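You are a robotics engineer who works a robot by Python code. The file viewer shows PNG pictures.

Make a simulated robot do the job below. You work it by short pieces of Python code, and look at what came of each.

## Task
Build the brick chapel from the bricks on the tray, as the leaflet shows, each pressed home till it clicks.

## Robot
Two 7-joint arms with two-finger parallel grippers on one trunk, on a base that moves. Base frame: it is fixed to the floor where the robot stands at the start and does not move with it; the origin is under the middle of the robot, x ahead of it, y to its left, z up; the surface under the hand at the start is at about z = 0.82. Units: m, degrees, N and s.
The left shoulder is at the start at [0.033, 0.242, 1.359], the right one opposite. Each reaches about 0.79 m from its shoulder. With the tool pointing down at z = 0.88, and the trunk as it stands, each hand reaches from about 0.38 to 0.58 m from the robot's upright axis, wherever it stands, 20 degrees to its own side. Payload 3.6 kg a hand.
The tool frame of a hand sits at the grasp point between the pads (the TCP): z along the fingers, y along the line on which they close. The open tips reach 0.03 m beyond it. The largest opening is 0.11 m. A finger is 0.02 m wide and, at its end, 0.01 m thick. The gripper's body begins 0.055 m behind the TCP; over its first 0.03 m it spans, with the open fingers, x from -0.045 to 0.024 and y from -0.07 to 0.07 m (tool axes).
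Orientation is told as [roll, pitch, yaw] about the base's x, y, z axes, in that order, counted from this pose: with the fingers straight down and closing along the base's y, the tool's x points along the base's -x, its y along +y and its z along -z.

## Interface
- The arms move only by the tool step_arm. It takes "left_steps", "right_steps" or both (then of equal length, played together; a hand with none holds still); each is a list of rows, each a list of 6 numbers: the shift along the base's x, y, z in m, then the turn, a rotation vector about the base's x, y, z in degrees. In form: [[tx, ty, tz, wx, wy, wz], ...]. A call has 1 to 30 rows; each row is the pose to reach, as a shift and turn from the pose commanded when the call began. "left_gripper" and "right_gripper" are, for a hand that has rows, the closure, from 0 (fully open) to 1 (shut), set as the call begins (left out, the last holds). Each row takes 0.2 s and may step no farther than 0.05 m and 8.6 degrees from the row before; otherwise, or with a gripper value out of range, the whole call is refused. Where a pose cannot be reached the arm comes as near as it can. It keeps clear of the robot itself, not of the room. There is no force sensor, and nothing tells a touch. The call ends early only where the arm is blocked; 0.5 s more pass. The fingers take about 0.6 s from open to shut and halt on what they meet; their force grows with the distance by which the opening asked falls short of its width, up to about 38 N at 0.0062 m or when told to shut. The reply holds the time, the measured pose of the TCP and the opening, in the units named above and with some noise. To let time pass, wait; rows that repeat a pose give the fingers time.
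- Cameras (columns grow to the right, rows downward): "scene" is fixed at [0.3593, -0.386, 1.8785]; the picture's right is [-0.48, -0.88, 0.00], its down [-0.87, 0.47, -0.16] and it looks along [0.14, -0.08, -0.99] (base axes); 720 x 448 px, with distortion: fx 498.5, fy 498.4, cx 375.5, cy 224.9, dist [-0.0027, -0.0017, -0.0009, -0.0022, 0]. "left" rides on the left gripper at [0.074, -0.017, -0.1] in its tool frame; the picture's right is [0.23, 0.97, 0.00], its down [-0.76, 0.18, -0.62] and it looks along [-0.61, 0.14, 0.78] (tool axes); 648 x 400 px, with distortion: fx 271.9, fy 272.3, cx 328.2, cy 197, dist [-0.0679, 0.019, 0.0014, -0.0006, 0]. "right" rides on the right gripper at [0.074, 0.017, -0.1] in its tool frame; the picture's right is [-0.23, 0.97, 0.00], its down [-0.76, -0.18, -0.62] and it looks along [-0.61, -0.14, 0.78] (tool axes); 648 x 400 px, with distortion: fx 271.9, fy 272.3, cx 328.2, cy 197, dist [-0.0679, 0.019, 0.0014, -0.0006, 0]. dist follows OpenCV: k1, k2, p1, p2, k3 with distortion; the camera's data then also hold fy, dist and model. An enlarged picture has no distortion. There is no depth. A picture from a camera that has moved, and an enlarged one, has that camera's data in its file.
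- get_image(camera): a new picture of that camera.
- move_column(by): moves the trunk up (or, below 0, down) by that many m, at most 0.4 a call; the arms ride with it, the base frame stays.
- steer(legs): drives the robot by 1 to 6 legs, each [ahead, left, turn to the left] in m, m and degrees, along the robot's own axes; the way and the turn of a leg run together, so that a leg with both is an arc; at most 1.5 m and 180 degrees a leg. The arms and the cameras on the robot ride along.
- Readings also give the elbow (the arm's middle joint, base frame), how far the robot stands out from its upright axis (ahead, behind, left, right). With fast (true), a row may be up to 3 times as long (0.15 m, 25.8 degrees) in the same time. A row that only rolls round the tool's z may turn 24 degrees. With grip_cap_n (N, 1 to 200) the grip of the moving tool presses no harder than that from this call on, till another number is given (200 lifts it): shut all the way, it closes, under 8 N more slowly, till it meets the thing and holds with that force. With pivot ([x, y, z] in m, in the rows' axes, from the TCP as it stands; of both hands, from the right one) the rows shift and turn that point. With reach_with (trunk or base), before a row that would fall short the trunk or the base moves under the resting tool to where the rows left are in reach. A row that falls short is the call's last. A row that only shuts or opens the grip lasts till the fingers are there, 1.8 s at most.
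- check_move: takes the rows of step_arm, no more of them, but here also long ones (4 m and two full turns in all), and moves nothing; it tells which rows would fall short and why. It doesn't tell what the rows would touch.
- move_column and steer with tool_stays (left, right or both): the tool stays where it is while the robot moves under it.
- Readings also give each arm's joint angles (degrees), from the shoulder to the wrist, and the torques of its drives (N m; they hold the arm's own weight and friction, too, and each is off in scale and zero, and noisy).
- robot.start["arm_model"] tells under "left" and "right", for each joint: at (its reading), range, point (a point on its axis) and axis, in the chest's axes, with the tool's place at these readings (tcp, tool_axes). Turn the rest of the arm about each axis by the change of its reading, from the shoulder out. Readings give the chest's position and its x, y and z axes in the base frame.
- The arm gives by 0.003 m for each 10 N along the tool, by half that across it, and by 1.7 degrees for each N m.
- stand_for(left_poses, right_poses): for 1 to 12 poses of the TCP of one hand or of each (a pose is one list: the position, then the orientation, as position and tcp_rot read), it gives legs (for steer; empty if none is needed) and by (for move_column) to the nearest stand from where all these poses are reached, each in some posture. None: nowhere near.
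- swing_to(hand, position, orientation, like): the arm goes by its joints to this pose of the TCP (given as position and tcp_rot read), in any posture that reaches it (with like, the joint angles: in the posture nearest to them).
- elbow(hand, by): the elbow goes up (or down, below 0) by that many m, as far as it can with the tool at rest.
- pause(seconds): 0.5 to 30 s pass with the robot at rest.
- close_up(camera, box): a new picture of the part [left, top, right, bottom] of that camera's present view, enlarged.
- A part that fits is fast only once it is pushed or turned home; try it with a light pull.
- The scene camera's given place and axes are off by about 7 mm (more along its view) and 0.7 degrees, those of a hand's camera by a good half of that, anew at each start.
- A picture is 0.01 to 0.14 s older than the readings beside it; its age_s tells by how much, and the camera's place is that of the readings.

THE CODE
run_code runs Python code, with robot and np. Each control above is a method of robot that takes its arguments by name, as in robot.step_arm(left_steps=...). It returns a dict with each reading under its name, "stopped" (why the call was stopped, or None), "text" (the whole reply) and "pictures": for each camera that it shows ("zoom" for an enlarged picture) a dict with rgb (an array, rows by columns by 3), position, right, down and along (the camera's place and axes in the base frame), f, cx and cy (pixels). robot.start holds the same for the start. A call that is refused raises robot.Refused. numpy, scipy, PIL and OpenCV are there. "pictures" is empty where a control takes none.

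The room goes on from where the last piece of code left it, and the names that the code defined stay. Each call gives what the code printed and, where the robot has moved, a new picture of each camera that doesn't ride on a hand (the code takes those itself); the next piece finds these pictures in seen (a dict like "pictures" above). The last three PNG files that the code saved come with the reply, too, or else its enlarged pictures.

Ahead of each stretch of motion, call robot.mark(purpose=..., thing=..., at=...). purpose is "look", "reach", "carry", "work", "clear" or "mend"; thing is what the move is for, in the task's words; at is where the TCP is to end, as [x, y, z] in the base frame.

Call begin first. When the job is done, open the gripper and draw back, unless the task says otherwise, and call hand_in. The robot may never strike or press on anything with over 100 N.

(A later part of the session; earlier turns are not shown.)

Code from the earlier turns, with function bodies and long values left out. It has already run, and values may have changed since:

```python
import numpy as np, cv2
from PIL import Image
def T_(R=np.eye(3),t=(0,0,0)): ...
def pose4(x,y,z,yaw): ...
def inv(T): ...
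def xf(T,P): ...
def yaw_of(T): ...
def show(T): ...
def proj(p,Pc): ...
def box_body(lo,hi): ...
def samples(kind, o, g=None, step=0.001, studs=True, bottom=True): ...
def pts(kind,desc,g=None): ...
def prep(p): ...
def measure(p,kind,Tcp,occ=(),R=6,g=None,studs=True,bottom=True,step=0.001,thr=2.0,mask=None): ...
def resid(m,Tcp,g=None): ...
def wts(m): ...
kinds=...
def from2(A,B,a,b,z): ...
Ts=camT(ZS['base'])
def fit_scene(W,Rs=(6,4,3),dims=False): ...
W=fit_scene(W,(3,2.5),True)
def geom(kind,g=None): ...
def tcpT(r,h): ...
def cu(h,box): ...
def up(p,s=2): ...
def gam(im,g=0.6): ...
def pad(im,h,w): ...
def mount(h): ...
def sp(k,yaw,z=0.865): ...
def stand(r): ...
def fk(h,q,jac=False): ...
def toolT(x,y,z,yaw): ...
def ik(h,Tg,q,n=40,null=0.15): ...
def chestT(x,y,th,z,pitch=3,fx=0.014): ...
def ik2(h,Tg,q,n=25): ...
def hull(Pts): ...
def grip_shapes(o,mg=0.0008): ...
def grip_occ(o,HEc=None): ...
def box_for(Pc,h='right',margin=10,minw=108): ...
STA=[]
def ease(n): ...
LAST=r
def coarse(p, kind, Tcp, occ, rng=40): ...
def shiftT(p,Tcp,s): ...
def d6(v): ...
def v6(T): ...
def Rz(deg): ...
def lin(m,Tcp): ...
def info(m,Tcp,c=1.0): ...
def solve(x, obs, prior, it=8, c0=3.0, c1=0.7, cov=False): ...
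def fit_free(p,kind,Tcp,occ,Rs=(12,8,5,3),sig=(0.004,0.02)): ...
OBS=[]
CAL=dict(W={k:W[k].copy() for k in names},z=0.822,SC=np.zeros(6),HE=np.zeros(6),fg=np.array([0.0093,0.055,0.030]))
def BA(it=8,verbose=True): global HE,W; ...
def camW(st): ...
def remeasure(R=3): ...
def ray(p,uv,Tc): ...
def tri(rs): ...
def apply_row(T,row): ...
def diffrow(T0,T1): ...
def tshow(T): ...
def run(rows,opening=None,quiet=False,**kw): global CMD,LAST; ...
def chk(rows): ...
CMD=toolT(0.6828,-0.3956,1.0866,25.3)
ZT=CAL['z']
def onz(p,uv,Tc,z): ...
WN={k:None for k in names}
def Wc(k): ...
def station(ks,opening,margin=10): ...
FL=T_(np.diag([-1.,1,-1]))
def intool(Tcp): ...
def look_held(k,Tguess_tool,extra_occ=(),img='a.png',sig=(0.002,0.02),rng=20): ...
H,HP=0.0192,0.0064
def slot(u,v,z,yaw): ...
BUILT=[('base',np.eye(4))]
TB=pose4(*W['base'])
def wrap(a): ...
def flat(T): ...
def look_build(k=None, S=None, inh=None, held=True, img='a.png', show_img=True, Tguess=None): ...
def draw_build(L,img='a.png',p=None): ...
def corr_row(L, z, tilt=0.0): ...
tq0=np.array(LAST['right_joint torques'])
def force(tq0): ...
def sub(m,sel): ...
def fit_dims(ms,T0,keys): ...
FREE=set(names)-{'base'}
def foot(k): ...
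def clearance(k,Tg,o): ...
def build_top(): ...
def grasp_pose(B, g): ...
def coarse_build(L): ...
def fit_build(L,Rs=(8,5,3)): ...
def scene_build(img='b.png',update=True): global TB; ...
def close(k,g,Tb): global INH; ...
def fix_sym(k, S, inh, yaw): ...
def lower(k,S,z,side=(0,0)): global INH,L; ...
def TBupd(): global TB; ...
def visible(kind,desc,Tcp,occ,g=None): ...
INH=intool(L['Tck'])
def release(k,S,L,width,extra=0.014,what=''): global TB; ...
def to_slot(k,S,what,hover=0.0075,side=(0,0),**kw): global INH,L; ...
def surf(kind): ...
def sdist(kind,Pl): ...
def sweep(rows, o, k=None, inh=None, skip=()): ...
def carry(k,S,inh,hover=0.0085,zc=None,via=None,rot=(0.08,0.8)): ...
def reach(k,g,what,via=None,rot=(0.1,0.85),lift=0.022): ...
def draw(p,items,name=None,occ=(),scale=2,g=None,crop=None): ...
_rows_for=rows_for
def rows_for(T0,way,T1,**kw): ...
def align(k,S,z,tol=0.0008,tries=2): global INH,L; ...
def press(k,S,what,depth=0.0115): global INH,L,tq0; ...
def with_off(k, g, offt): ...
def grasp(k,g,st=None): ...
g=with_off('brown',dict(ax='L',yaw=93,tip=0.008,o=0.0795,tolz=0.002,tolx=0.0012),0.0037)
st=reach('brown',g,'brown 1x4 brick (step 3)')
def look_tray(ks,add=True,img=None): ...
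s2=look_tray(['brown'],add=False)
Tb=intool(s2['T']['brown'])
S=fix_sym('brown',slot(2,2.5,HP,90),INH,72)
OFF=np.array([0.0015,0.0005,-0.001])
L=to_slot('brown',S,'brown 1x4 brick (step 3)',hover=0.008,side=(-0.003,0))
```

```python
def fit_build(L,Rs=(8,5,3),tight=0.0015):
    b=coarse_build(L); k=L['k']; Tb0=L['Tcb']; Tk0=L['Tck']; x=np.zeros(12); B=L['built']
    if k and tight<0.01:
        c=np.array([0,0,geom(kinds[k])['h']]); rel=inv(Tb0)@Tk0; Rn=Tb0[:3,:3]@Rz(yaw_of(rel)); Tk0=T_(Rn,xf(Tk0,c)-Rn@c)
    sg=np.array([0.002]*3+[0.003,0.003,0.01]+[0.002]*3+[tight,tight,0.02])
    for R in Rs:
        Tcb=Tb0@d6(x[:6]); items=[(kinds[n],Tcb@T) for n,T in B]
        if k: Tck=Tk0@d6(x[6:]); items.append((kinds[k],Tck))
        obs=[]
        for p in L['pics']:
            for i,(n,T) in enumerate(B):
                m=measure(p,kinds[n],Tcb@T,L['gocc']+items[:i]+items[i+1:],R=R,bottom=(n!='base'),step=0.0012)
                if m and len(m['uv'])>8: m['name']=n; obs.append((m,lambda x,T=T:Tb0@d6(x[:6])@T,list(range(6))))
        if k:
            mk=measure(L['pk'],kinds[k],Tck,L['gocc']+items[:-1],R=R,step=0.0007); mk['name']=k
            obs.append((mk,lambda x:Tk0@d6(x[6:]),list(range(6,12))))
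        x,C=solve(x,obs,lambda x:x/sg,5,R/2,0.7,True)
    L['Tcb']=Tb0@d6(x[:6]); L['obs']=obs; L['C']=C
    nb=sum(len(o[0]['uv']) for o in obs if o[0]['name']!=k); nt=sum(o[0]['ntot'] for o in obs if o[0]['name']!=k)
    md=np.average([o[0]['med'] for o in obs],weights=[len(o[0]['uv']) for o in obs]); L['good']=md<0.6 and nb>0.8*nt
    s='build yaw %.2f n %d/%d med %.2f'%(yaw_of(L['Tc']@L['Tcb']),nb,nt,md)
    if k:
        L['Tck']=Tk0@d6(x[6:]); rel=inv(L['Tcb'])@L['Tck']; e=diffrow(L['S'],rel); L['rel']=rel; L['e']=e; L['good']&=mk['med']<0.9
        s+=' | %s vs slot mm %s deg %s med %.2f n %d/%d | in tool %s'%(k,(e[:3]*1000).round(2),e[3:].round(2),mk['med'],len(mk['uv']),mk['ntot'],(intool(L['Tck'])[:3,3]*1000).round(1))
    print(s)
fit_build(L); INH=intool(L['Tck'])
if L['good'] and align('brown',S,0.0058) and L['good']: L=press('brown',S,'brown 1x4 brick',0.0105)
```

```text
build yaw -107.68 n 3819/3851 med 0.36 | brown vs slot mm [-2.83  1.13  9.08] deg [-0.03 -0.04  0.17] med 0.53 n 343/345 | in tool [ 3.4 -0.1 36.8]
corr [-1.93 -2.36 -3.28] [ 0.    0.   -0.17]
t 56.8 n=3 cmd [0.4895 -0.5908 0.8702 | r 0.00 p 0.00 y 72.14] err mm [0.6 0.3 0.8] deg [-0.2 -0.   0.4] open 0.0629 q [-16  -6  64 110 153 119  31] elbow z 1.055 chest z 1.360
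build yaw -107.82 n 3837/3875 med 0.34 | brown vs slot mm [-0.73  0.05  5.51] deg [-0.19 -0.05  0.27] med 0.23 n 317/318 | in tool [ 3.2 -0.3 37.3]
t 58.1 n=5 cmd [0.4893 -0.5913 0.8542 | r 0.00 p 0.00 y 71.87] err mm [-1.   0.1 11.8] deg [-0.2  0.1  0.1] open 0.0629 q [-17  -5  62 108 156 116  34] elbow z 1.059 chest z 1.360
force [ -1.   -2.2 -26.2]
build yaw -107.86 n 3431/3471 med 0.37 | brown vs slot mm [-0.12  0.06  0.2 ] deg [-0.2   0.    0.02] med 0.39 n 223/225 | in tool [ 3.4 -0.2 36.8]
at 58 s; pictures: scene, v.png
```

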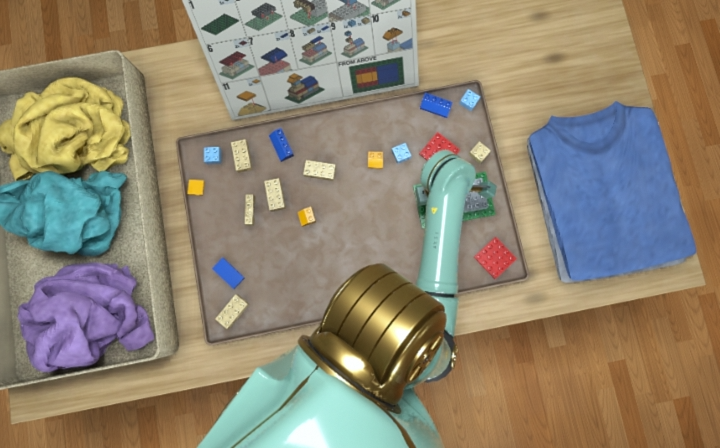

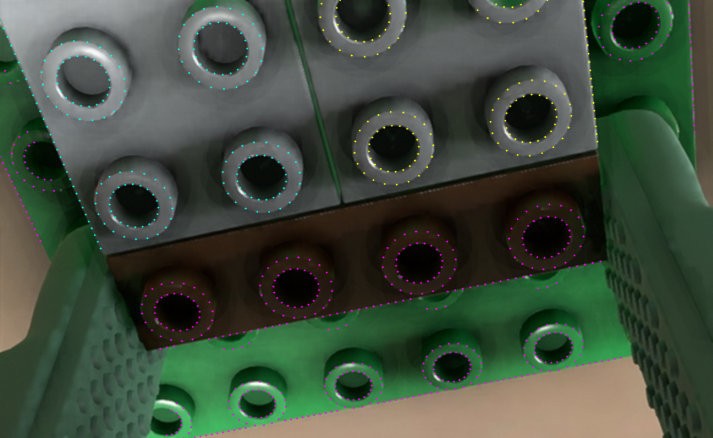

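```python
L2=release('brown',S,L,0.0635,0.016,'brown 1x4 brick (step 3)')
g=with_off('arch',dict(ax='L',yaw=61,tip=0.008,o=0.0795,tolz=0.002,tolx=0.0016),0.004)
st=reach('arch',g,'tan arch brick (step 3)')
_=scene_build(None)
Tb=grasp('arch',g,st); close('arch',g,Tb)
S=fix_sym('arch',slot(1,2.5,HP,90),INH,72)
assert INH[0,3]>0.0025
L=to_slot('arch',S,'tan arch brick (step 3)',hover=0.008,side=(-0.003,0))
```

```text
t 59.2 n=1 cmd [0.4893 -0.5913 0.8647 | r 0.00 p 0.00 y 71.87] err mm [-1.  -0.   1.4] deg [-0.1  0.   0. ] open 0.0801 q [-17  -5  63 109 156 117  34] elbow z 1.057 chest z 1.359
build yaw -107.93 n 3705/3755 med 0.35 | brown vs slot mm [0.1  0.05 0.47] deg [-0.15  0.01 -0.05] med 0.41 n 259/264 | in tool [ 3.8 -0.3 36.6]
clearance {'tanB': 25.9, 'tanA': 34.4, 'btile': 64.9}
sweep [(np.float64(2.5), 'base', np.float64(0.0), 14), (np.float64(2.5), 'base', np.float64(0.0), 14)]
t 62.4 n=14 cmd [0.6673 -0.2393 0.8830 | r 0.00 p 0.00 y 61.35] err mm [-1.   0.3 -0.1] deg [0.  0.1 0.2] open 0.0801 q [ 10  -6   8  92 130 124  92] elbow z 1.056 chest z 1.359
arch med 0.25 found 0.97 off expected mm [-1.  1.  2.] yaw 0.03
scene: plate [0.4760 -0.6343 0.8227 | r 0.00 p 0.00 y -107.93] med [np.float64(0.52), np.float64(0.36), np.float64(0.39), np.float64(0.33), np.float64(0.41)]
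go [ -2.    0.5 -22.8] [ 0.   0.  -0.2]
arch med 0.32 found 0.98 off expected mm [-1.1  2.3  0.7] yaw -0.05
before closing [-0.0031 -0.0003 -0.0392 | r -0.29 p 0.09 y 90.27] tips above bottom 9.2
t 64.6 n=1 cmd [0.6652 -0.2387 0.8602 | r 0.00 p 0.00 y 61.15] err mm [-0.3  1.4  1.3] deg [ 0.   0.2 -0.2] open 0.0626 q [ 10  -7   9  88 133 117  96] elbow z 1.056 chest z 1.359
held arch shift [-1  2] med 0.60 found 0.98 [-0.0033 -0.0002 -0.0384 | r -0.37 p 0.21 y 90.12]
tips above bottom 8.4
sweep (np.float64(3.7), 'brown', np.float64(15.8), 14)
t 67.7 n=14 cmd [0.4967 -0.5744 0.8745 | r 0.00 p 0.00 y 71.95] err mm [-2.7 -0.8  1. ] deg [ 0.2  0.2 -0.1] open 0.0626 q [-17  -6  60 112 153 120  35] elbow z 1.059 chest z 1.361
build yaw -107.90 n 3223/3233 med 0.40 | arch vs slot mm [-1.2   0.16  7.94] deg [-0.12  0.02  0.11] med 0.56 n 319/334 | in tool [ 3.5 -0.2 38.4]
at 68 s; pictures: scene, v.png
```

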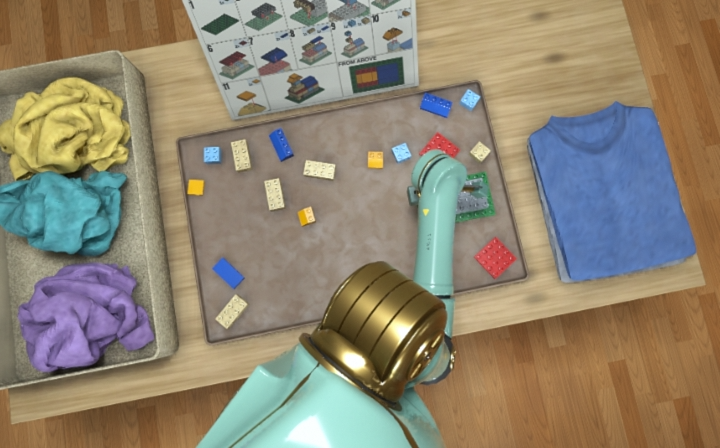

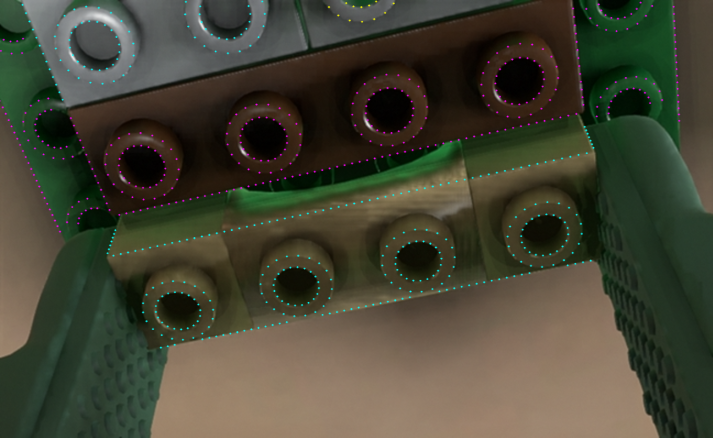

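```python
if L['good'] and align('arch',S,0.0055) and L['good']: L=press('arch',S,'tan arch brick',0.010)
```

```text
corr [-0.52 -1.1  -2.44] [ 0.    0.   -0.11]
t 69.0 n=2 cmd [0.4962 -0.5754 0.8720 | r 0.00 p 0.00 y 71.84] err mm [-3.6 -0.1  0.9] deg [0.  0.1 0.1] open 0.0626 q [-18  -6  59 112 155 118  37] elbow z 1.060 chest z 1.359
build yaw -107.93 n 3158/3174 med 0.39 | arch vs slot mm [-1.28 -0.33  5.43] deg [-0.09 -0.02  0.09] med 0.53 n 315/327 | in tool [ 3.6 -0.2 38.4]
corr [-0.07 -1.32 -0.3 ] [ 0.    0.   -0.09]
t 69.7 n=2 cmd [0.4961 -0.5768 0.8717 | r 0.00 p 0.00 y 71.75] err mm [-1.7 -0.3  0.6] deg [0.  0.1 0.2] open 0.0626 q [-18  -5  59 112 155 118  37] elbow z 1.058 chest z 1.359
build yaw -107.87 n 3110/3124 med 0.40 | arch vs slot mm [-0.35  0.72  5.34] deg [-0.18 -0.03  0.11] med 0.57 n 306/323 | in tool [ 3.6 -0.2 38.3]
t 71.2 n=5 cmd [0.4956 -0.5768 0.8564 | r 0.00 p 0.00 y 71.64] err mm [-1.2  1.7 14.2] deg [-0.5  0.2  0.3] open 0.0626 q [-19  -5  58 111 156 117  39] elbow z 1.063 chest z 1.359
force [  0.8  -3.3 -35.6]
build yaw -107.94 n 3119/3129 med 0.42 | arch vs slot mm [-0.73  0.82  4.51] deg [-0.24  0.11  0.07] med 0.57 n 307/323 | in tool [ 3.4 -0.1 38.2]
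at 71 s; pictures: scene, v.png
```

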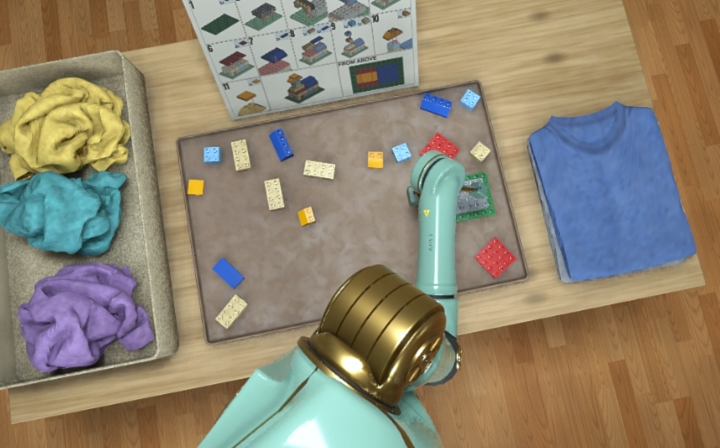

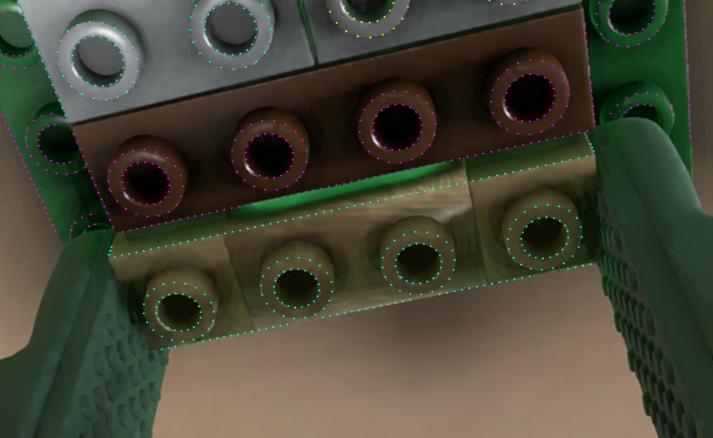

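```python
robot.mark(purpose='mend',thing='tan arch brick, standing on the studs',at=[float(v) for v in tcpT(LAST,'right')[:3,3]])
row=corr_row(L,L['e'][2]); print(row*1000)
run([[0,0,0.011,0,0,0],np.r_[row[:2]*0.5,0.0138,0,0,0],np.r_[row[:2],0.0142,0,0,0]]); TBupd(); L=look_build('arch',S,INH); INH=intool(L['Tck'])
```

```text
[ -0.9999  -0.4385   0.       0.       0.     -72.887 ]
t 71.9 n=3 cmd [0.4946 -0.5773 0.8706 | r 0.00 p 0.00 y 71.64] err mm [-2.2 -0.4 -0.9] deg [0.2 0.2 0.3] open 0.0626 q [-18  -6  59 111 155 118  37] elbow z 1.061 chest z 1.359
build yaw -107.77 n 2961/2975 med 0.41 | arch vs slot mm [0.51 0.07 3.92] deg [-0.06 -0.11 -0.16] med 0.74 n 310/319 | in tool [ 3.9 -0.2 37.7]
at 72 s; pictures: scene, v.png
```

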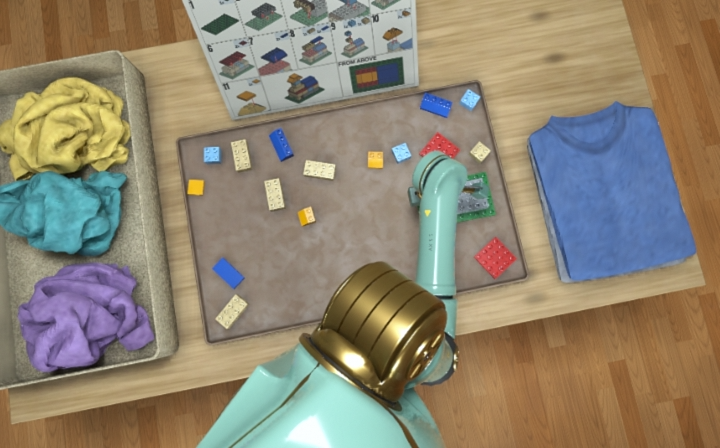

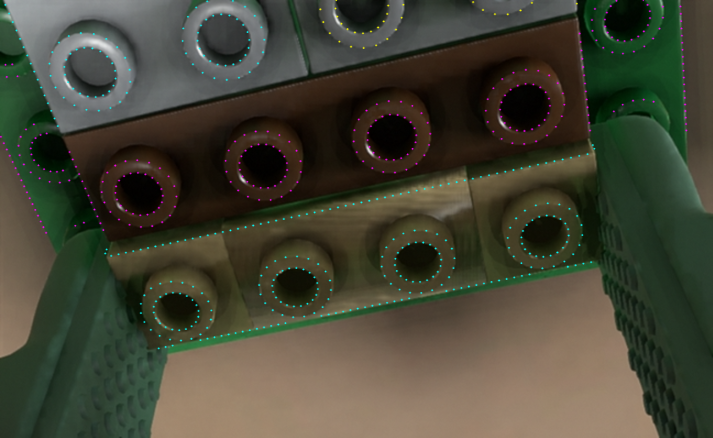

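```python
def push(k,S,what,depth=0.0105,z_now=None):
    global L,INH,tq0
    z=L['e'][2] if z_now is None else z_now; z_seat=CMD[2,3]-z+0.0005; tq0=np.array(LAST['right_joint torques'])
    robot.mark(purpose='work',thing='press home: '+what,at=[float(CMD[0,3]),float(CMD[1,3]),float(z_seat)])
    run([[0,0,-(z+depth)*f,0,0,0] for f in (0.2,0.5,0.8,1)]); print('force',force(tq0).round(1))
    TBupd(); L=look_build(k,S,INH); INH=intool(L['Tck']); L['neutral']=z_seat; return L
L=push('arch',S,'tan arch brick',0.010,0.0035)
```

```text
t 72.9 n=4 cmd [0.4946 -0.5773 0.8571 | r 0.00 p 0.00 y 71.64] err mm [-3.1  0.6  9.2] deg [-0.2  0.1  0.4] open 0.0626 q [-19  -5  59 110 156 116  38] elbow z 1.060 chest z 1.359
force [  5.8   0.8 -25.2]
build yaw -107.79 n 3011/3023 med 0.39 | arch vs slot mm [-0.27  0.08 -0.07] deg [-0.18  0.15  0.09] med 0.56 n 223/226 | in tool [ 3.2 -0.2 38.5]
at 73 s; pictures: scene, v.png
```

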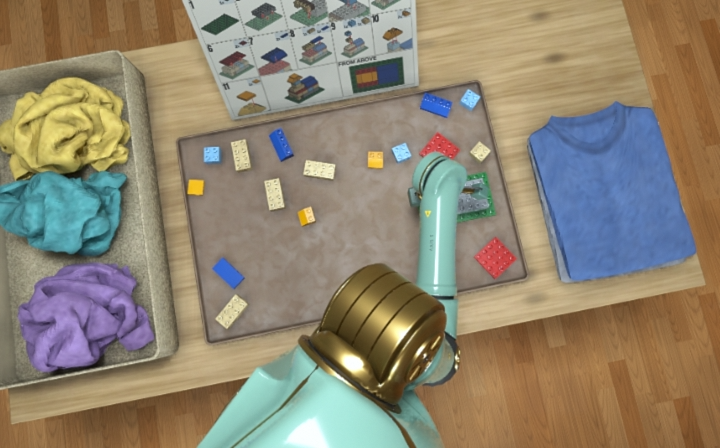

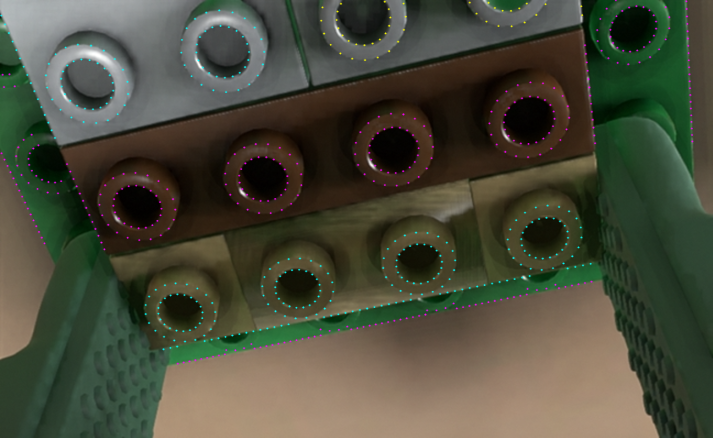

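```python
def release(k,S,L,width,extra=0.014,what='',dz=0.0005):
    global TB
    robot.mark(purpose='clear',thing=what,at=[float(v) for v in tcpT(LAST,'right')[:3,3]])
    up_=L['neutral']-CMD[2,3]-0.0005
    run([[0,0,up_,0,0,0]],quiet=True); run([[0]*6],opening=width+extra,quiet=True)
    Tt=tcpT(LAST,'right'); TB=Tt@intool(L['Tcb']); TB=pose4(TB[0,3],TB[1,3],ZT,yaw_of(TB))
    L2=look_build(k,S,held=False,Tguess=L['rel'],show_img=False); TB=L2['Tc']@L2['Tcb']; TB=pose4(TB[0,3],TB[1,3],ZT,yaw_of(TB))
    assert L2['good'] and abs(L2['e'][2])<0.0013
    Sx=S.copy(); Sx[2,3]+=dz if dz is not None else 0.5*(L2['e'][2]+L['e'][2]); BUILT.append((k,Sx)); FREE.discard(k); return L2
def seat(k,S,what,depth=0.011):
    global L,INH
    contact=False
    for i in range(5):
        assert L['good']; e=L['e']; err=np.hypot(e[0],e[1])+abs(np.radians(e[5]))*0.012
        if contact and e[2]<0.0039 and err<0.001: return push(k,S,what,depth)
        if not contact and err<0.00055 and e[2]<0.0066: return press(k,S,what,depth)
        if contact: row=corr_row(L,e[2]+0.0008*(contact==1)); contact+=1
        elif err<0.0013: row=corr_row(L,0.0026); contact=1
        else: row=corr_row(L,min(0.0056,max(e[2]-0.0003,0.0052)))
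        print('corr',(row[:3]*1000).round(2),row[3:].round(2),'contact',contact)
        rows=[row*[0.7,0.7,0.35,0.7,0.7,0.7],row*[1,1,0.75,1,1,1],row] if np.linalg.norm(row[:3])>0.0035 else [row*[1,1,0.4,1,1,1],row]
        run(rows,quiet=True); TBupd(); L=look_build(k,S,INH); INH=intool(L['Tck'])
    raise RuntimeError('not seated')
L2=release('arch',S,L,0.0635,0.016,'tan arch brick (step 3)')
for y in (28,-62): print(y,clearance('lbR',grasp_pose(pose4(*W['lbR']),dict(ax='Q',yaw=y,tip=0.008)),0.046))
for y in (-26,64): print(y,clearance('lbL',grasp_pose(pose4(*W['lbL']),dict(ax='Q',yaw=y,tip=0.008)),0.046))
for y in (-6,84): print(y,clearance('lbM',grasp_pose(pose4(*W['lbM']),dict(ax='Q',yaw=y,tip=0.008)),0.046))
for k,y in (('lbR',28),('lbL',-26),('lbM',84)):
    Tg=grasp_pose(pose4(*W[k]),dict(ax='Q',yaw=y,tip=0.008)); print(k,chk(rows_for(CMD,[CMD[:3,3]+[0,0,0.05],Tg[:3,3]+[0,0,0.05]],Tg)))
```

```text
build yaw -108.04 n 3045/3063 med 0.37 | arch vs slot mm [-0.06  0.    0.26] deg [-0.15  0.1   0.09] med 0.47 n 257/265 | in tool [ 3.4 -0.1 38.6]
28 {'rim(outer)': 3.8, 'slR': 16.2, 'redA': 65.4}
-62 {'rim(outer)': 3.3, 'slR': 17.9, 'tan22': 70.0}
-26 {'tanA': 10.2, 'rim(outer)': 39.7, 'otile': 41.7}
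64 {'rim(outer)': 21.1, 'otile': 21.9, 'tanA': 31.9}
-6 {'osR': 4.5, 'redA': 4.8, 'base': 65.7}
84 {'osR': 27.2, 'redA': 27.5, 'base': 39.4}
lbR True
CHECK: right hand would fall short: row 14, 15, 16, 17 (row 14: joint 7 at its end (1 is at the shoulder); short by 0.004 m and 1.0 degrees; another posture of the arm reaches the last pose; with reach_with the robot looks for a place from which the rows are in reach)
lbL False
lbM True
at 75 s; pictures: scene, 401_zoom.png, 402_zoom.png, 403_zoom.png
```

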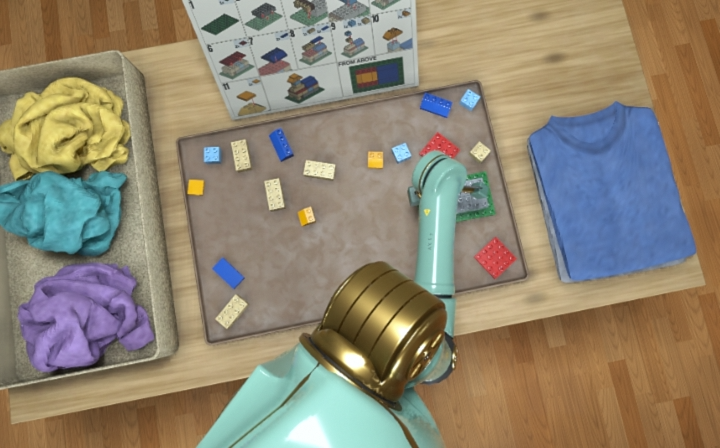

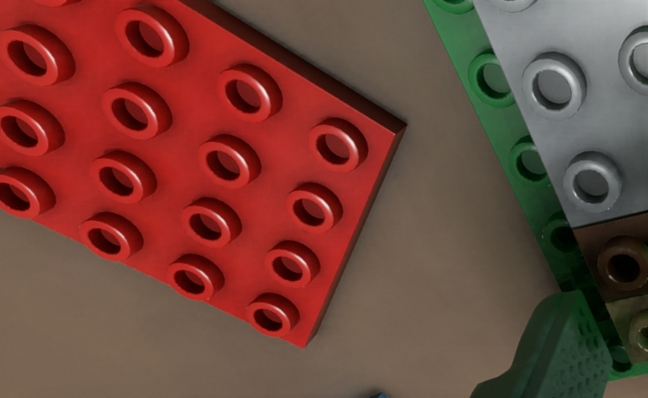

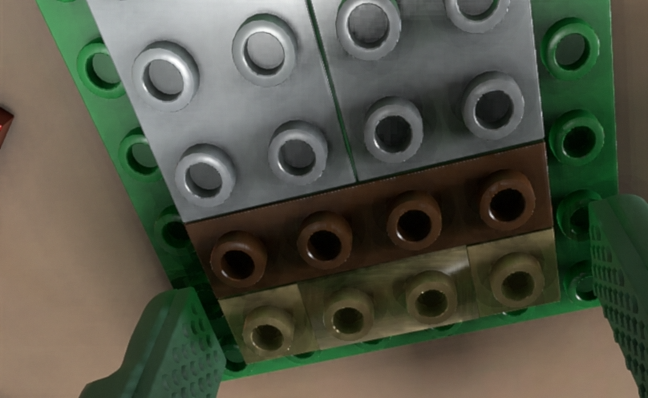

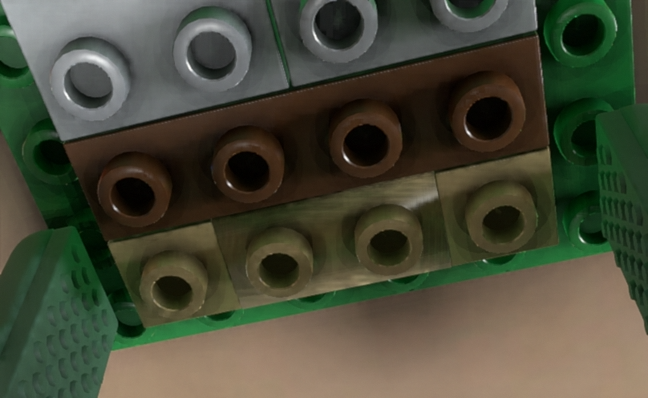

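```python
Z2=HP+0.0005+H
g=dict(ax='Q',yaw=84,tip=0.008,o=0.048,tolz=0.002,tolx=0.002)
st=reach('lbM',g,'light blue 2x2 brick (step 4)')
Tb=grasp('lbM',g,st); close('lbM',g,Tb)
S=fix_sym('lbM',slot(5.5,3.5,Z2,0),INH,72)
OFF=np.array([0.0018,0.0008,-0.001])
L=to_slot('lbM',S,'light blue 2x2 brick (step 4)',hover=0.008)
```

```text
clearance {'redA': 27.5, 'osR': 27.8, 'base': 39.8}
sweep [(np.float64(-6.0), 'arch', np.float64(0.0), 8), (np.float64(4.9), 'base', np.float64(0.0), 8)]
t 76.7 n=8 cmd [0.6203 -0.5845 0.8830 | r 0.00 p 0.00 y 84.45] err mm [-3.2 -2.4 13.4] deg [-0.9  0.2 -0.1] open 0.0624 q [ -2   9  54  97 143 127  23] elbow z 1.054 chest z 1.359
lbM med 1.06 found 0.72 off expected mm [2.1 2.6 1.4] yaw 0.03
Traceback (most recent call last):
  File "code54", line 5, in <module>
    Tb=grasp('lbM',g,st); close('lbM',g,Tb)
  File "code46", line 6, in grasp
    st=st or look_tray([k],add=False); assert st['ok'][k]
                                              ~~~~~~~~^^^
AssertionError
at 77 s; pictures: scene, v.png
```

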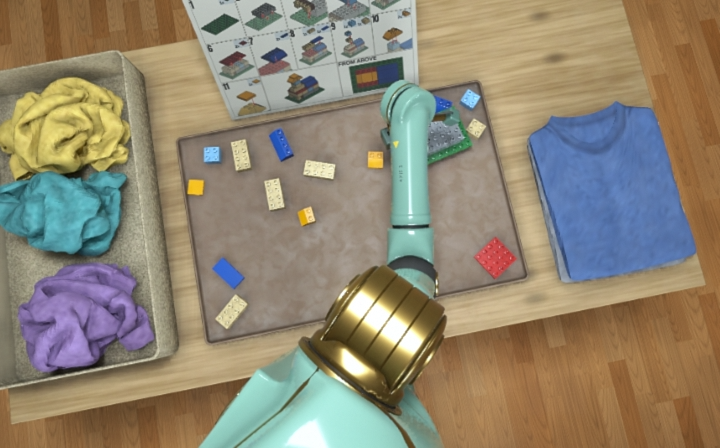

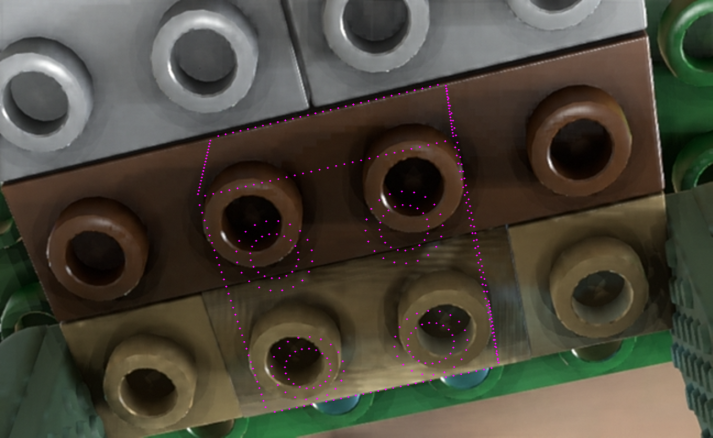

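```python
STA.pop()
print(LAST['text'])
z=robot.close_up(camera='scene',box=[360,75,520,175])['pictures']['zoom']; Image.fromarray(up(z)).resize((1080,675)).save('a.png')
Tt=tcpT(LAST,'right'); best=None
full=robot.get_image(camera='right')['pictures']['right']; Image.fromarray(gam(cu('right',[0,0,648,400])['rgb'],0.7)).resize((1080,667),Image.LANCZOS).save('b.png')
TB_before=TB.copy()
TB=Tt@T_(t=(0,0,0.004))@intool(L2['Tcb'])
Lm=look_build(show_img=False); print('plate in tool',show(FL@intool(Lm['Tcb'])),'was',show(FL@intool(L2['Tcb'])),'world',show(Lm['Tc']@Lm['Tcb']))
draw_build(Lm,'v.png',Lm['full'])
```

```text
t: 76.7
left_position: [0.3683, 0.2437, 1.101]
left_tcp_rot: [0.0, 0.0, 25.3]
left_opening: 0.11
left_joint angles: [48.7, 70.3, -55.5, 129.2, 112.6, -113.8, 91.7]
left_joint torques: [8.38, 5.87, 6.29, 1.78, 0.26, 0.03, 0.02]
left_elbow: [0.102, 0.3559, 1.2822]
right_position: [0.6171, -0.5869, 0.8964]
right_tcp_rot: [0.1, 0.9, 84.4]
right_opening: 0.0624
right_joint angles: [-1.9, 9.0, 54.2, 97.0, 142.6, 127.4, 23.0]
right_joint torques: [3.21, 1.9, -0.4, -0.33, 0.95, -0.6, 0.07]
right_elbow: [0.3662, -0.4515, 1.0541]
right joints allow a turn about the tool's z of: [180.0, -210.0]
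trunk travel left (down, up): [-0.473, 0.29]
robot x, y, heading: [0.2061, -0.181, 25.2]
stands out: [0.381, 0.327, 0.603, 0.622]
chest position: [0.2139, -0.1718, 1.3591]
chest axes: [[0.9034, 0.4274, -0.0359], [-0.4277, 0.9039, -0.0026], [0.0314, 0.0178, 0.9994]]
build yaw -95.42 n 2934/2951 med 0.44
plate in tool [-0.0599 -0.0003 -0.0517 | r 0.21 p 0.51 y -179.82] was [-0.0595 -0.0004 -0.0451 | r 0.21 p -0.19 y -179.77] world [0.6109 -0.6460 0.8454 | r 0.26 p -0.18 y -95.42]
at 77 s; pictures: a.png, b.png, v.png
```

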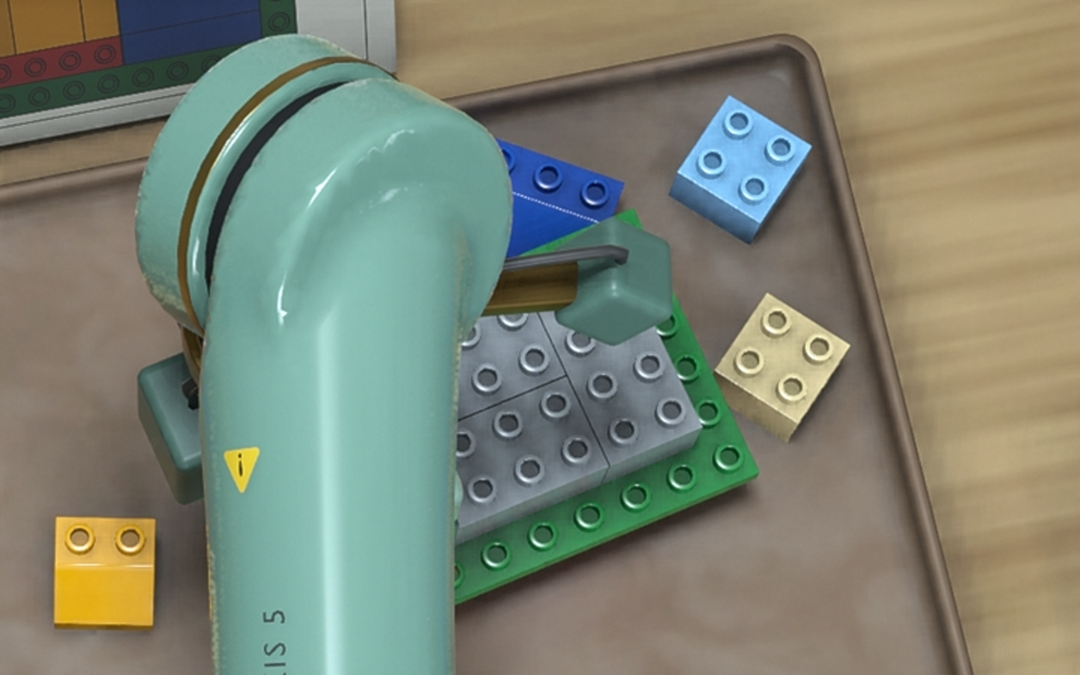

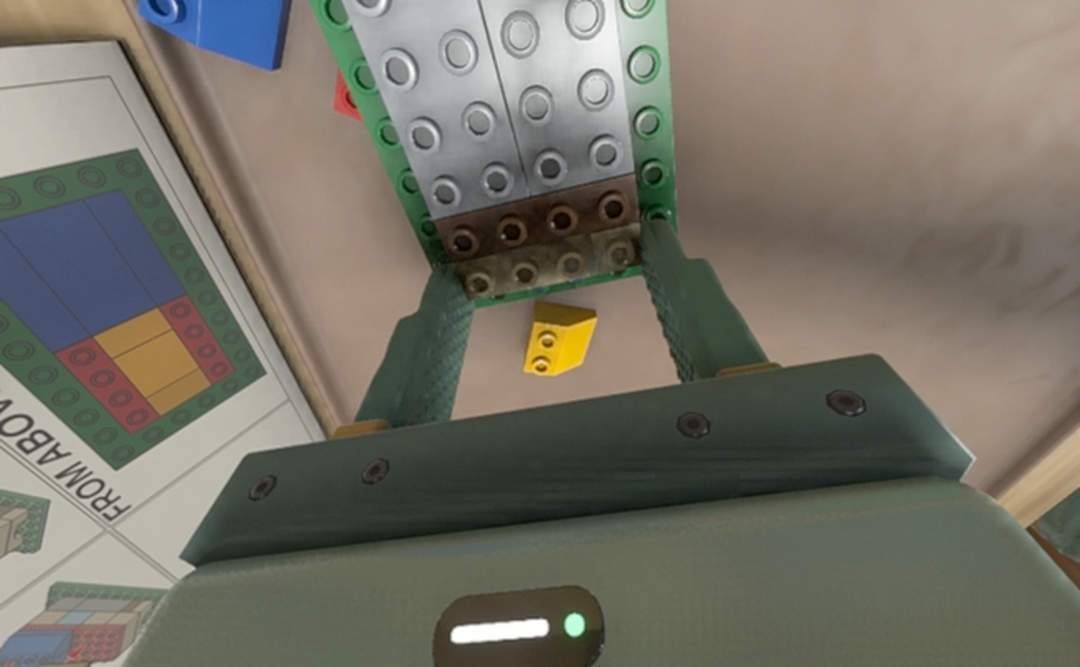

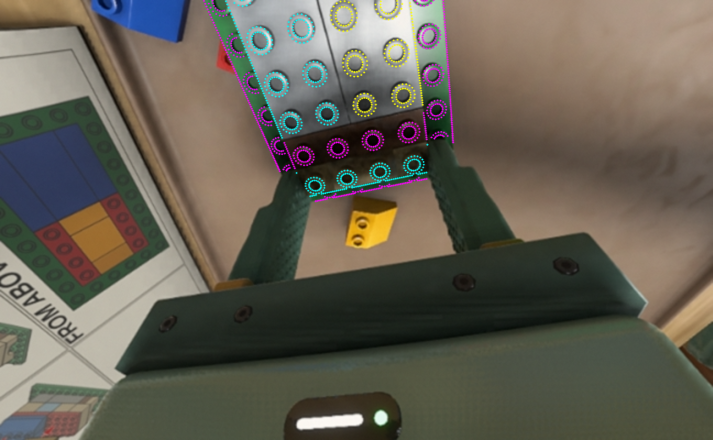

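```python
inb=intool(Lm['Tcb']); Tg=flat(pose4(0.476,-0.634,ZT,-108.0)@inv(inb)); Tg[:3,3]=Tg[:3,3]+OFF; Tg[2,3]=ZT+0.0517-0.001; Tdown=Tg.copy(); Tg[2,3]+=0.026
robot.mark(purpose='mend',thing='the build, back to its place on the tray',at=[float(v) for v in Tdown[:3,3]])
rows=rows_for(CMD,[np.r_[CMD[:2,3],0.915],np.r_[Tg[:2,3],0.915]],Tg,rot=(0.25,0.85),rnd=0.01,vmax=0.022,v0=0.006); print(rows[:,:3]*1000)
if chk(rows): run(rows)
z=robot.close_up(camera='scene',box=[360,75,540,250])['pictures']['zoom']; Image.fromarray(up(z)).resize((1080,675)).save('a.png')
TB=tcpT(LAST,'right')@inb; Lm=look_build(show_img=False); print('plate in tool',show(FL@intool(Lm['Tcb'])),'world',show(Lm['Tc']@Lm['Tcb'])); draw_build(Lm,'v.png',Lm['full'])
```

```text
[[   0.        0.       12.4614]
 [  -8.4856    0.5766   29.7707]
 [ -30.177     2.0506   31.9769]
 [ -52.0475    3.5367   31.9769]
 [ -73.918     5.0228   31.9769]
 [ -95.7883    6.5089   31.9524]
 [-116.7866    7.9358   29.5388]
 [-124.0675    8.4305   22.3564]
 [-124.0675    8.4305   18.0683]
 [-124.0675    8.4305   16.4   ]]
t 80.2 n=10 cmd [0.4962 -0.5761 0.8994 | r 0.00 p 0.00 y 71.82] err mm [-0.4 -0.   1.6] deg [-0.   0.3  0.2] open 0.0624 q [ 42  -8 115 117 111 110 -23] elbow z 1.113 chest z 1.359
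build yaw -106.75 n 1747/3111 med 1.35
plate in tool [-0.0600 0.0008 -0.0510 | r -2.18 p 0.25 y -178.65] world [0.4760 -0.6335 0.8505 | r -2.40 p 0.22 y -106.75]
at 80 s; pictures: scene, a.png, v.png
```

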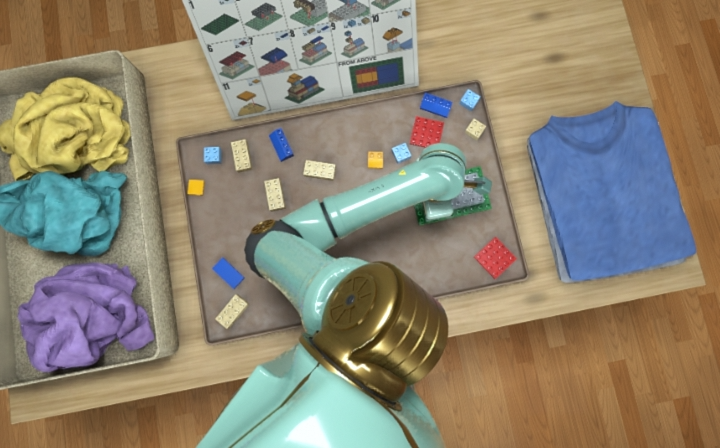

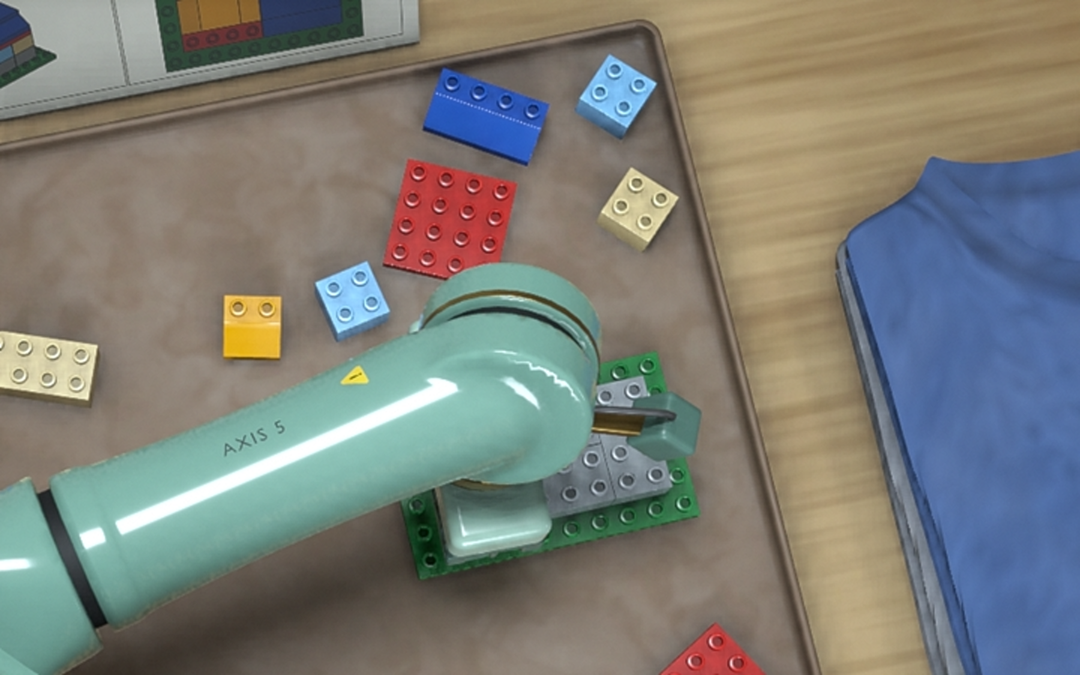

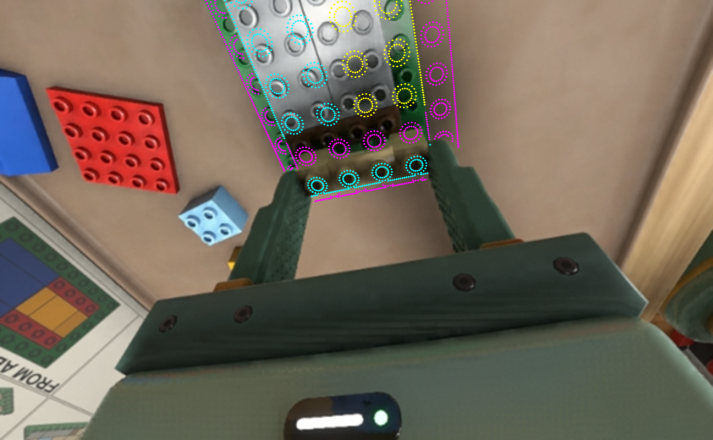

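```python
Image.fromarray(gam(up(cu('right',[170,0,480,190])),0.7)).resize((1080,663),Image.LANCZOS).save('a.png')
z=robot.close_up(camera='scene',box=[395,160,515,235])['pictures']['zoom']; Image.fromarray(up(z)).resize((1080,675)).save('b.png'); print(LAST['text'][:0])
```

```text
at 80 s; pictures: a.png, b.png
```

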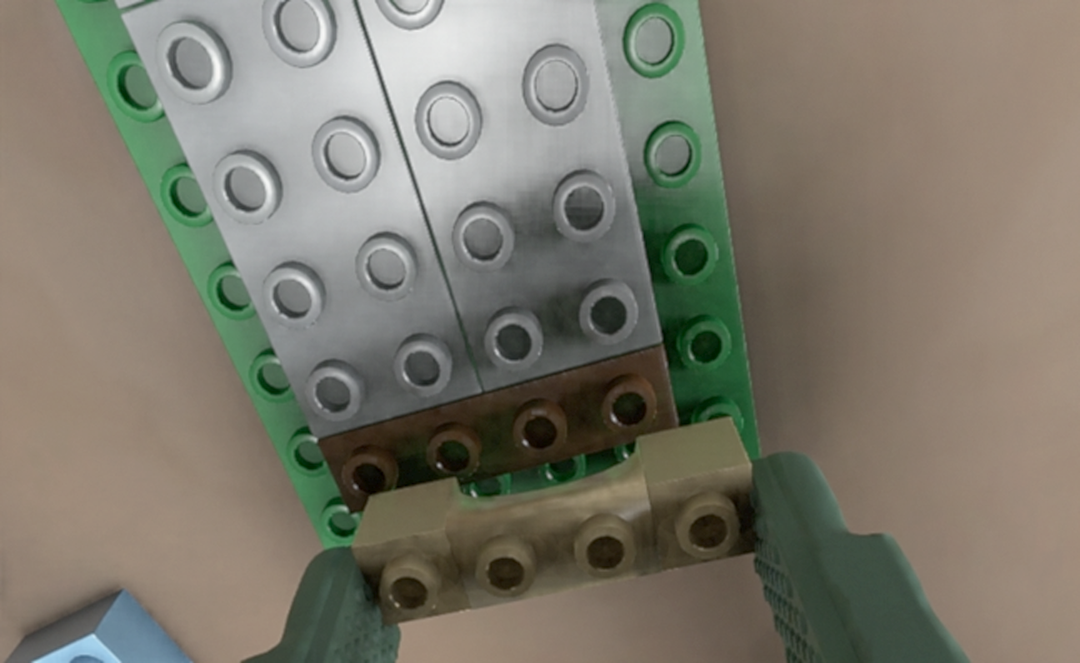

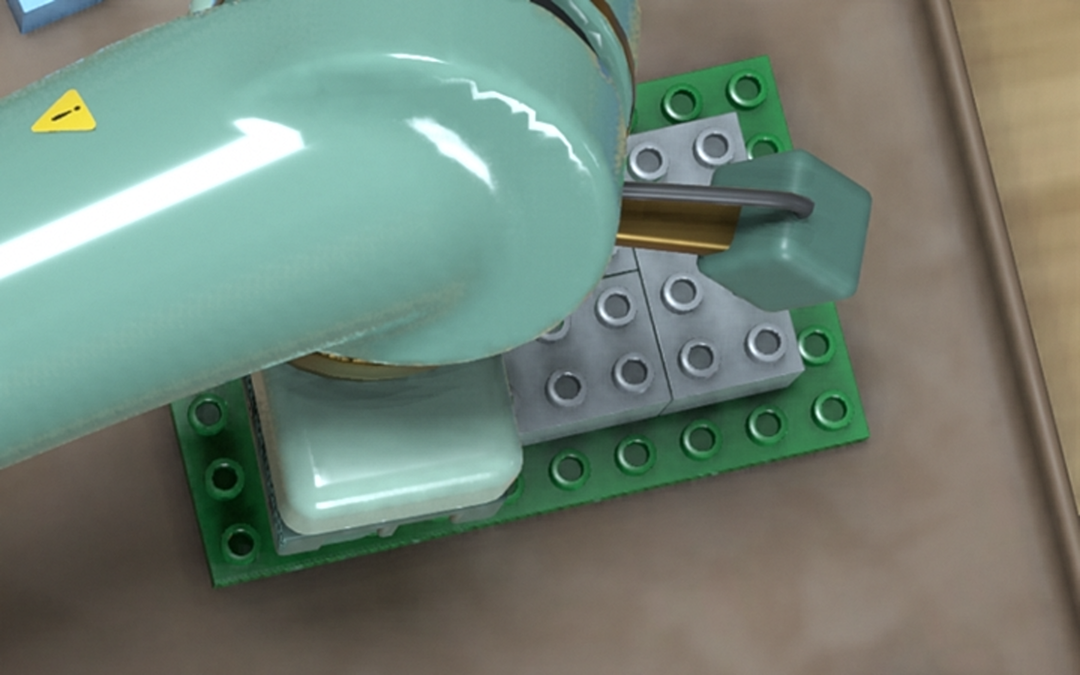

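```python
TS=Ts@d6(CAL['SC'])
A=onz(z,(215/1.5,584/1.5),TS,ZT+HP); B=onz(z,(770/1.5,56/1.5),TS,ZT+HP)
w,s=from2(A,B,(-5,-3),(5,3),ZT); print(w,s); TB=pose4(*w)
n_,S=BUILT.pop(); S[2,3]=HP; FREE.discard('arch')
INH=inb@S@T_(t=(0,0,0.0005))
INH,p=look_held('arch',INH,img=None)
L=look_build('arch',S,INH); INH=intool(L['Tck']); TBupd()
print(show(TB)); print(LAST['text'])
```

```text
[   0.4884   -0.6316    0.8227 -106.0408] 0.9970900822844854
held arch shift [-1  3] med 0.49 found 0.97 [-0.0041 -0.0001 -0.0433 | r -0.69 p -0.19 y 90.15]
build yaw -105.80 n 4113/4127 med 0.37 | arch vs slot mm [ 6.27 -7.9  28.98] deg [-0.13  0.03 -2.32] med 0.66 n 401/410 | in tool [ 4.2 -0.2 43.5]
[0.4884 -0.6308 0.8227 | r 0.00 p 0.00 y -105.80]
t: 80.2
left_position: [0.3695, 0.2432, 1.1013]
left_tcp_rot: [0.1, 0.0, 25.3]
left_opening: 0.11
left_joint angles: [48.8, 70.3, -55.5, 129.2, 112.7, -113.8, 91.7]
left_joint torques: [7.98, 6.48, 6.33, 1.85, 0.21, 0.09, -0.01]
left_elbow: [0.1055, 0.3574, 1.283]
right_position: [0.4958, -0.5761, 0.901]
right_tcp_rot: [0.3, 0.1, 72.0]
right_opening: 0.0624
right_joint angles: [42.2, -7.5, 115.1, 116.6, 111.3, 110.5, -22.9]
right_joint torques: [7.61, 3.87, -3.77, 5.6, 0.0, -0.07, 0.09]
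right_elbow: [0.508, -0.2912, 1.1129]
right joints allow a turn about the tool's z of: [210.0, -80.0]
trunk travel left (down, up): [-0.473, 0.29]
robot x, y, heading: [0.2062, -0.181, 25.2]
stands out: [0.383, 0.327, 0.6, 0.546]
chest position: [0.2183, -0.1726, 1.3592]
chest axes: [[0.9032, 0.4276, -0.0374], [-0.4279, 0.9038, -0.0001], [0.0338, 0.0161, 0.9993]]
at 80 s; pictures: v.png
```

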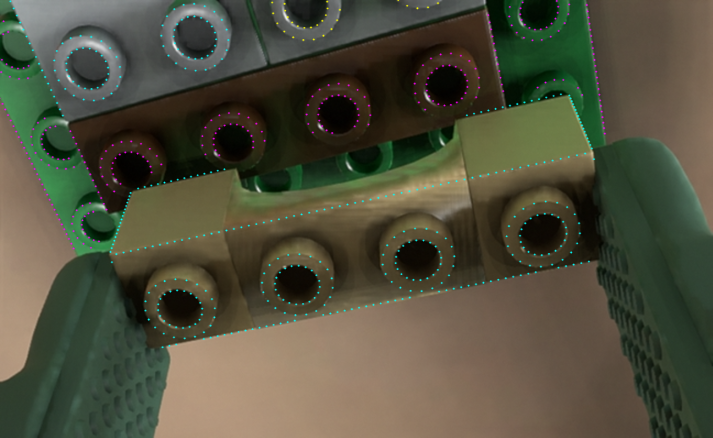

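```python
robot.mark(purpose='mend',thing='tan arch brick, back onto its studs',at=[float(v) for v in (TB@S@inv(INH))[:3,3]])
row=corr_row(L,0.0075); row[:3]+=Rz(yaw_of(TB))@[-0.002,0,0]; Tg=apply_row(CMD,row)
rows=rows_for(CMD,[np.r_[Tg[:2,3],CMD[2,3]]],Tg,rot=(0,0.35),rnd=0.003,vmax=0.008,v0=0.005); print(sweep(rows,0.0624,'arch',INH))
run(rows); L=look_build('arch',S,INH); INH=intool(L['Tck'])
L=seat('arch',S,'tan arch brick',0.009)
```

```text
(np.float64(2.2), 'brown', np.float64(2.8), 6)
t 81.7 n=6 cmd [0.5059 -0.5702 0.8779 | r 0.00 p 0.00 y 74.14] err mm [-0.2  0.8  0.6] deg [-0.1  0.2  0.1] open 0.0624 q [ 42  -8 115 112 115 105 -20] elbow z 1.112 chest z 1.359
build yaw -105.82 n 3470/3477 med 0.42 | arch vs slot mm [-2.12 -0.33  7.01] deg [-0.19 -0.   -0.08] med 0.52 n 328/345 | in tool [ 4.4 -0.2 43.3]
corr [-0.27 -2.13 -1.41] [0.   0.   0.08] contact False
build yaw -105.76 n 3233/3246 med 0.41 | arch vs slot mm [-0.25 -0.44  5.37] deg [-0.09  0.01 -0.16] med 0.56 n 318/333 | in tool [ 4.5 -0.2 43.1]
t 83.6 n=5 cmd [0.5059 -0.5726 0.8622 | r 0.00 p 0.00 y 74.38] err mm [-1.4 -0.1  9.5] deg [-0.7  0.1 -0.2] open 0.0624 q [ 41  -8 116 111 116 103 -18] elbow z 1.109 chest z 1.358
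force [  1.6  -3.3 -24.4]
build yaw -105.73 n 3277/3289 med 0.40 | arch vs slot mm [0.   0.03 0.22] deg [-0.13  0.14 -0.02] med 0.57 n 229/233 | in tool [ 4.  -0.1 43.2]
at 84 s; pictures: scene, v.png
```

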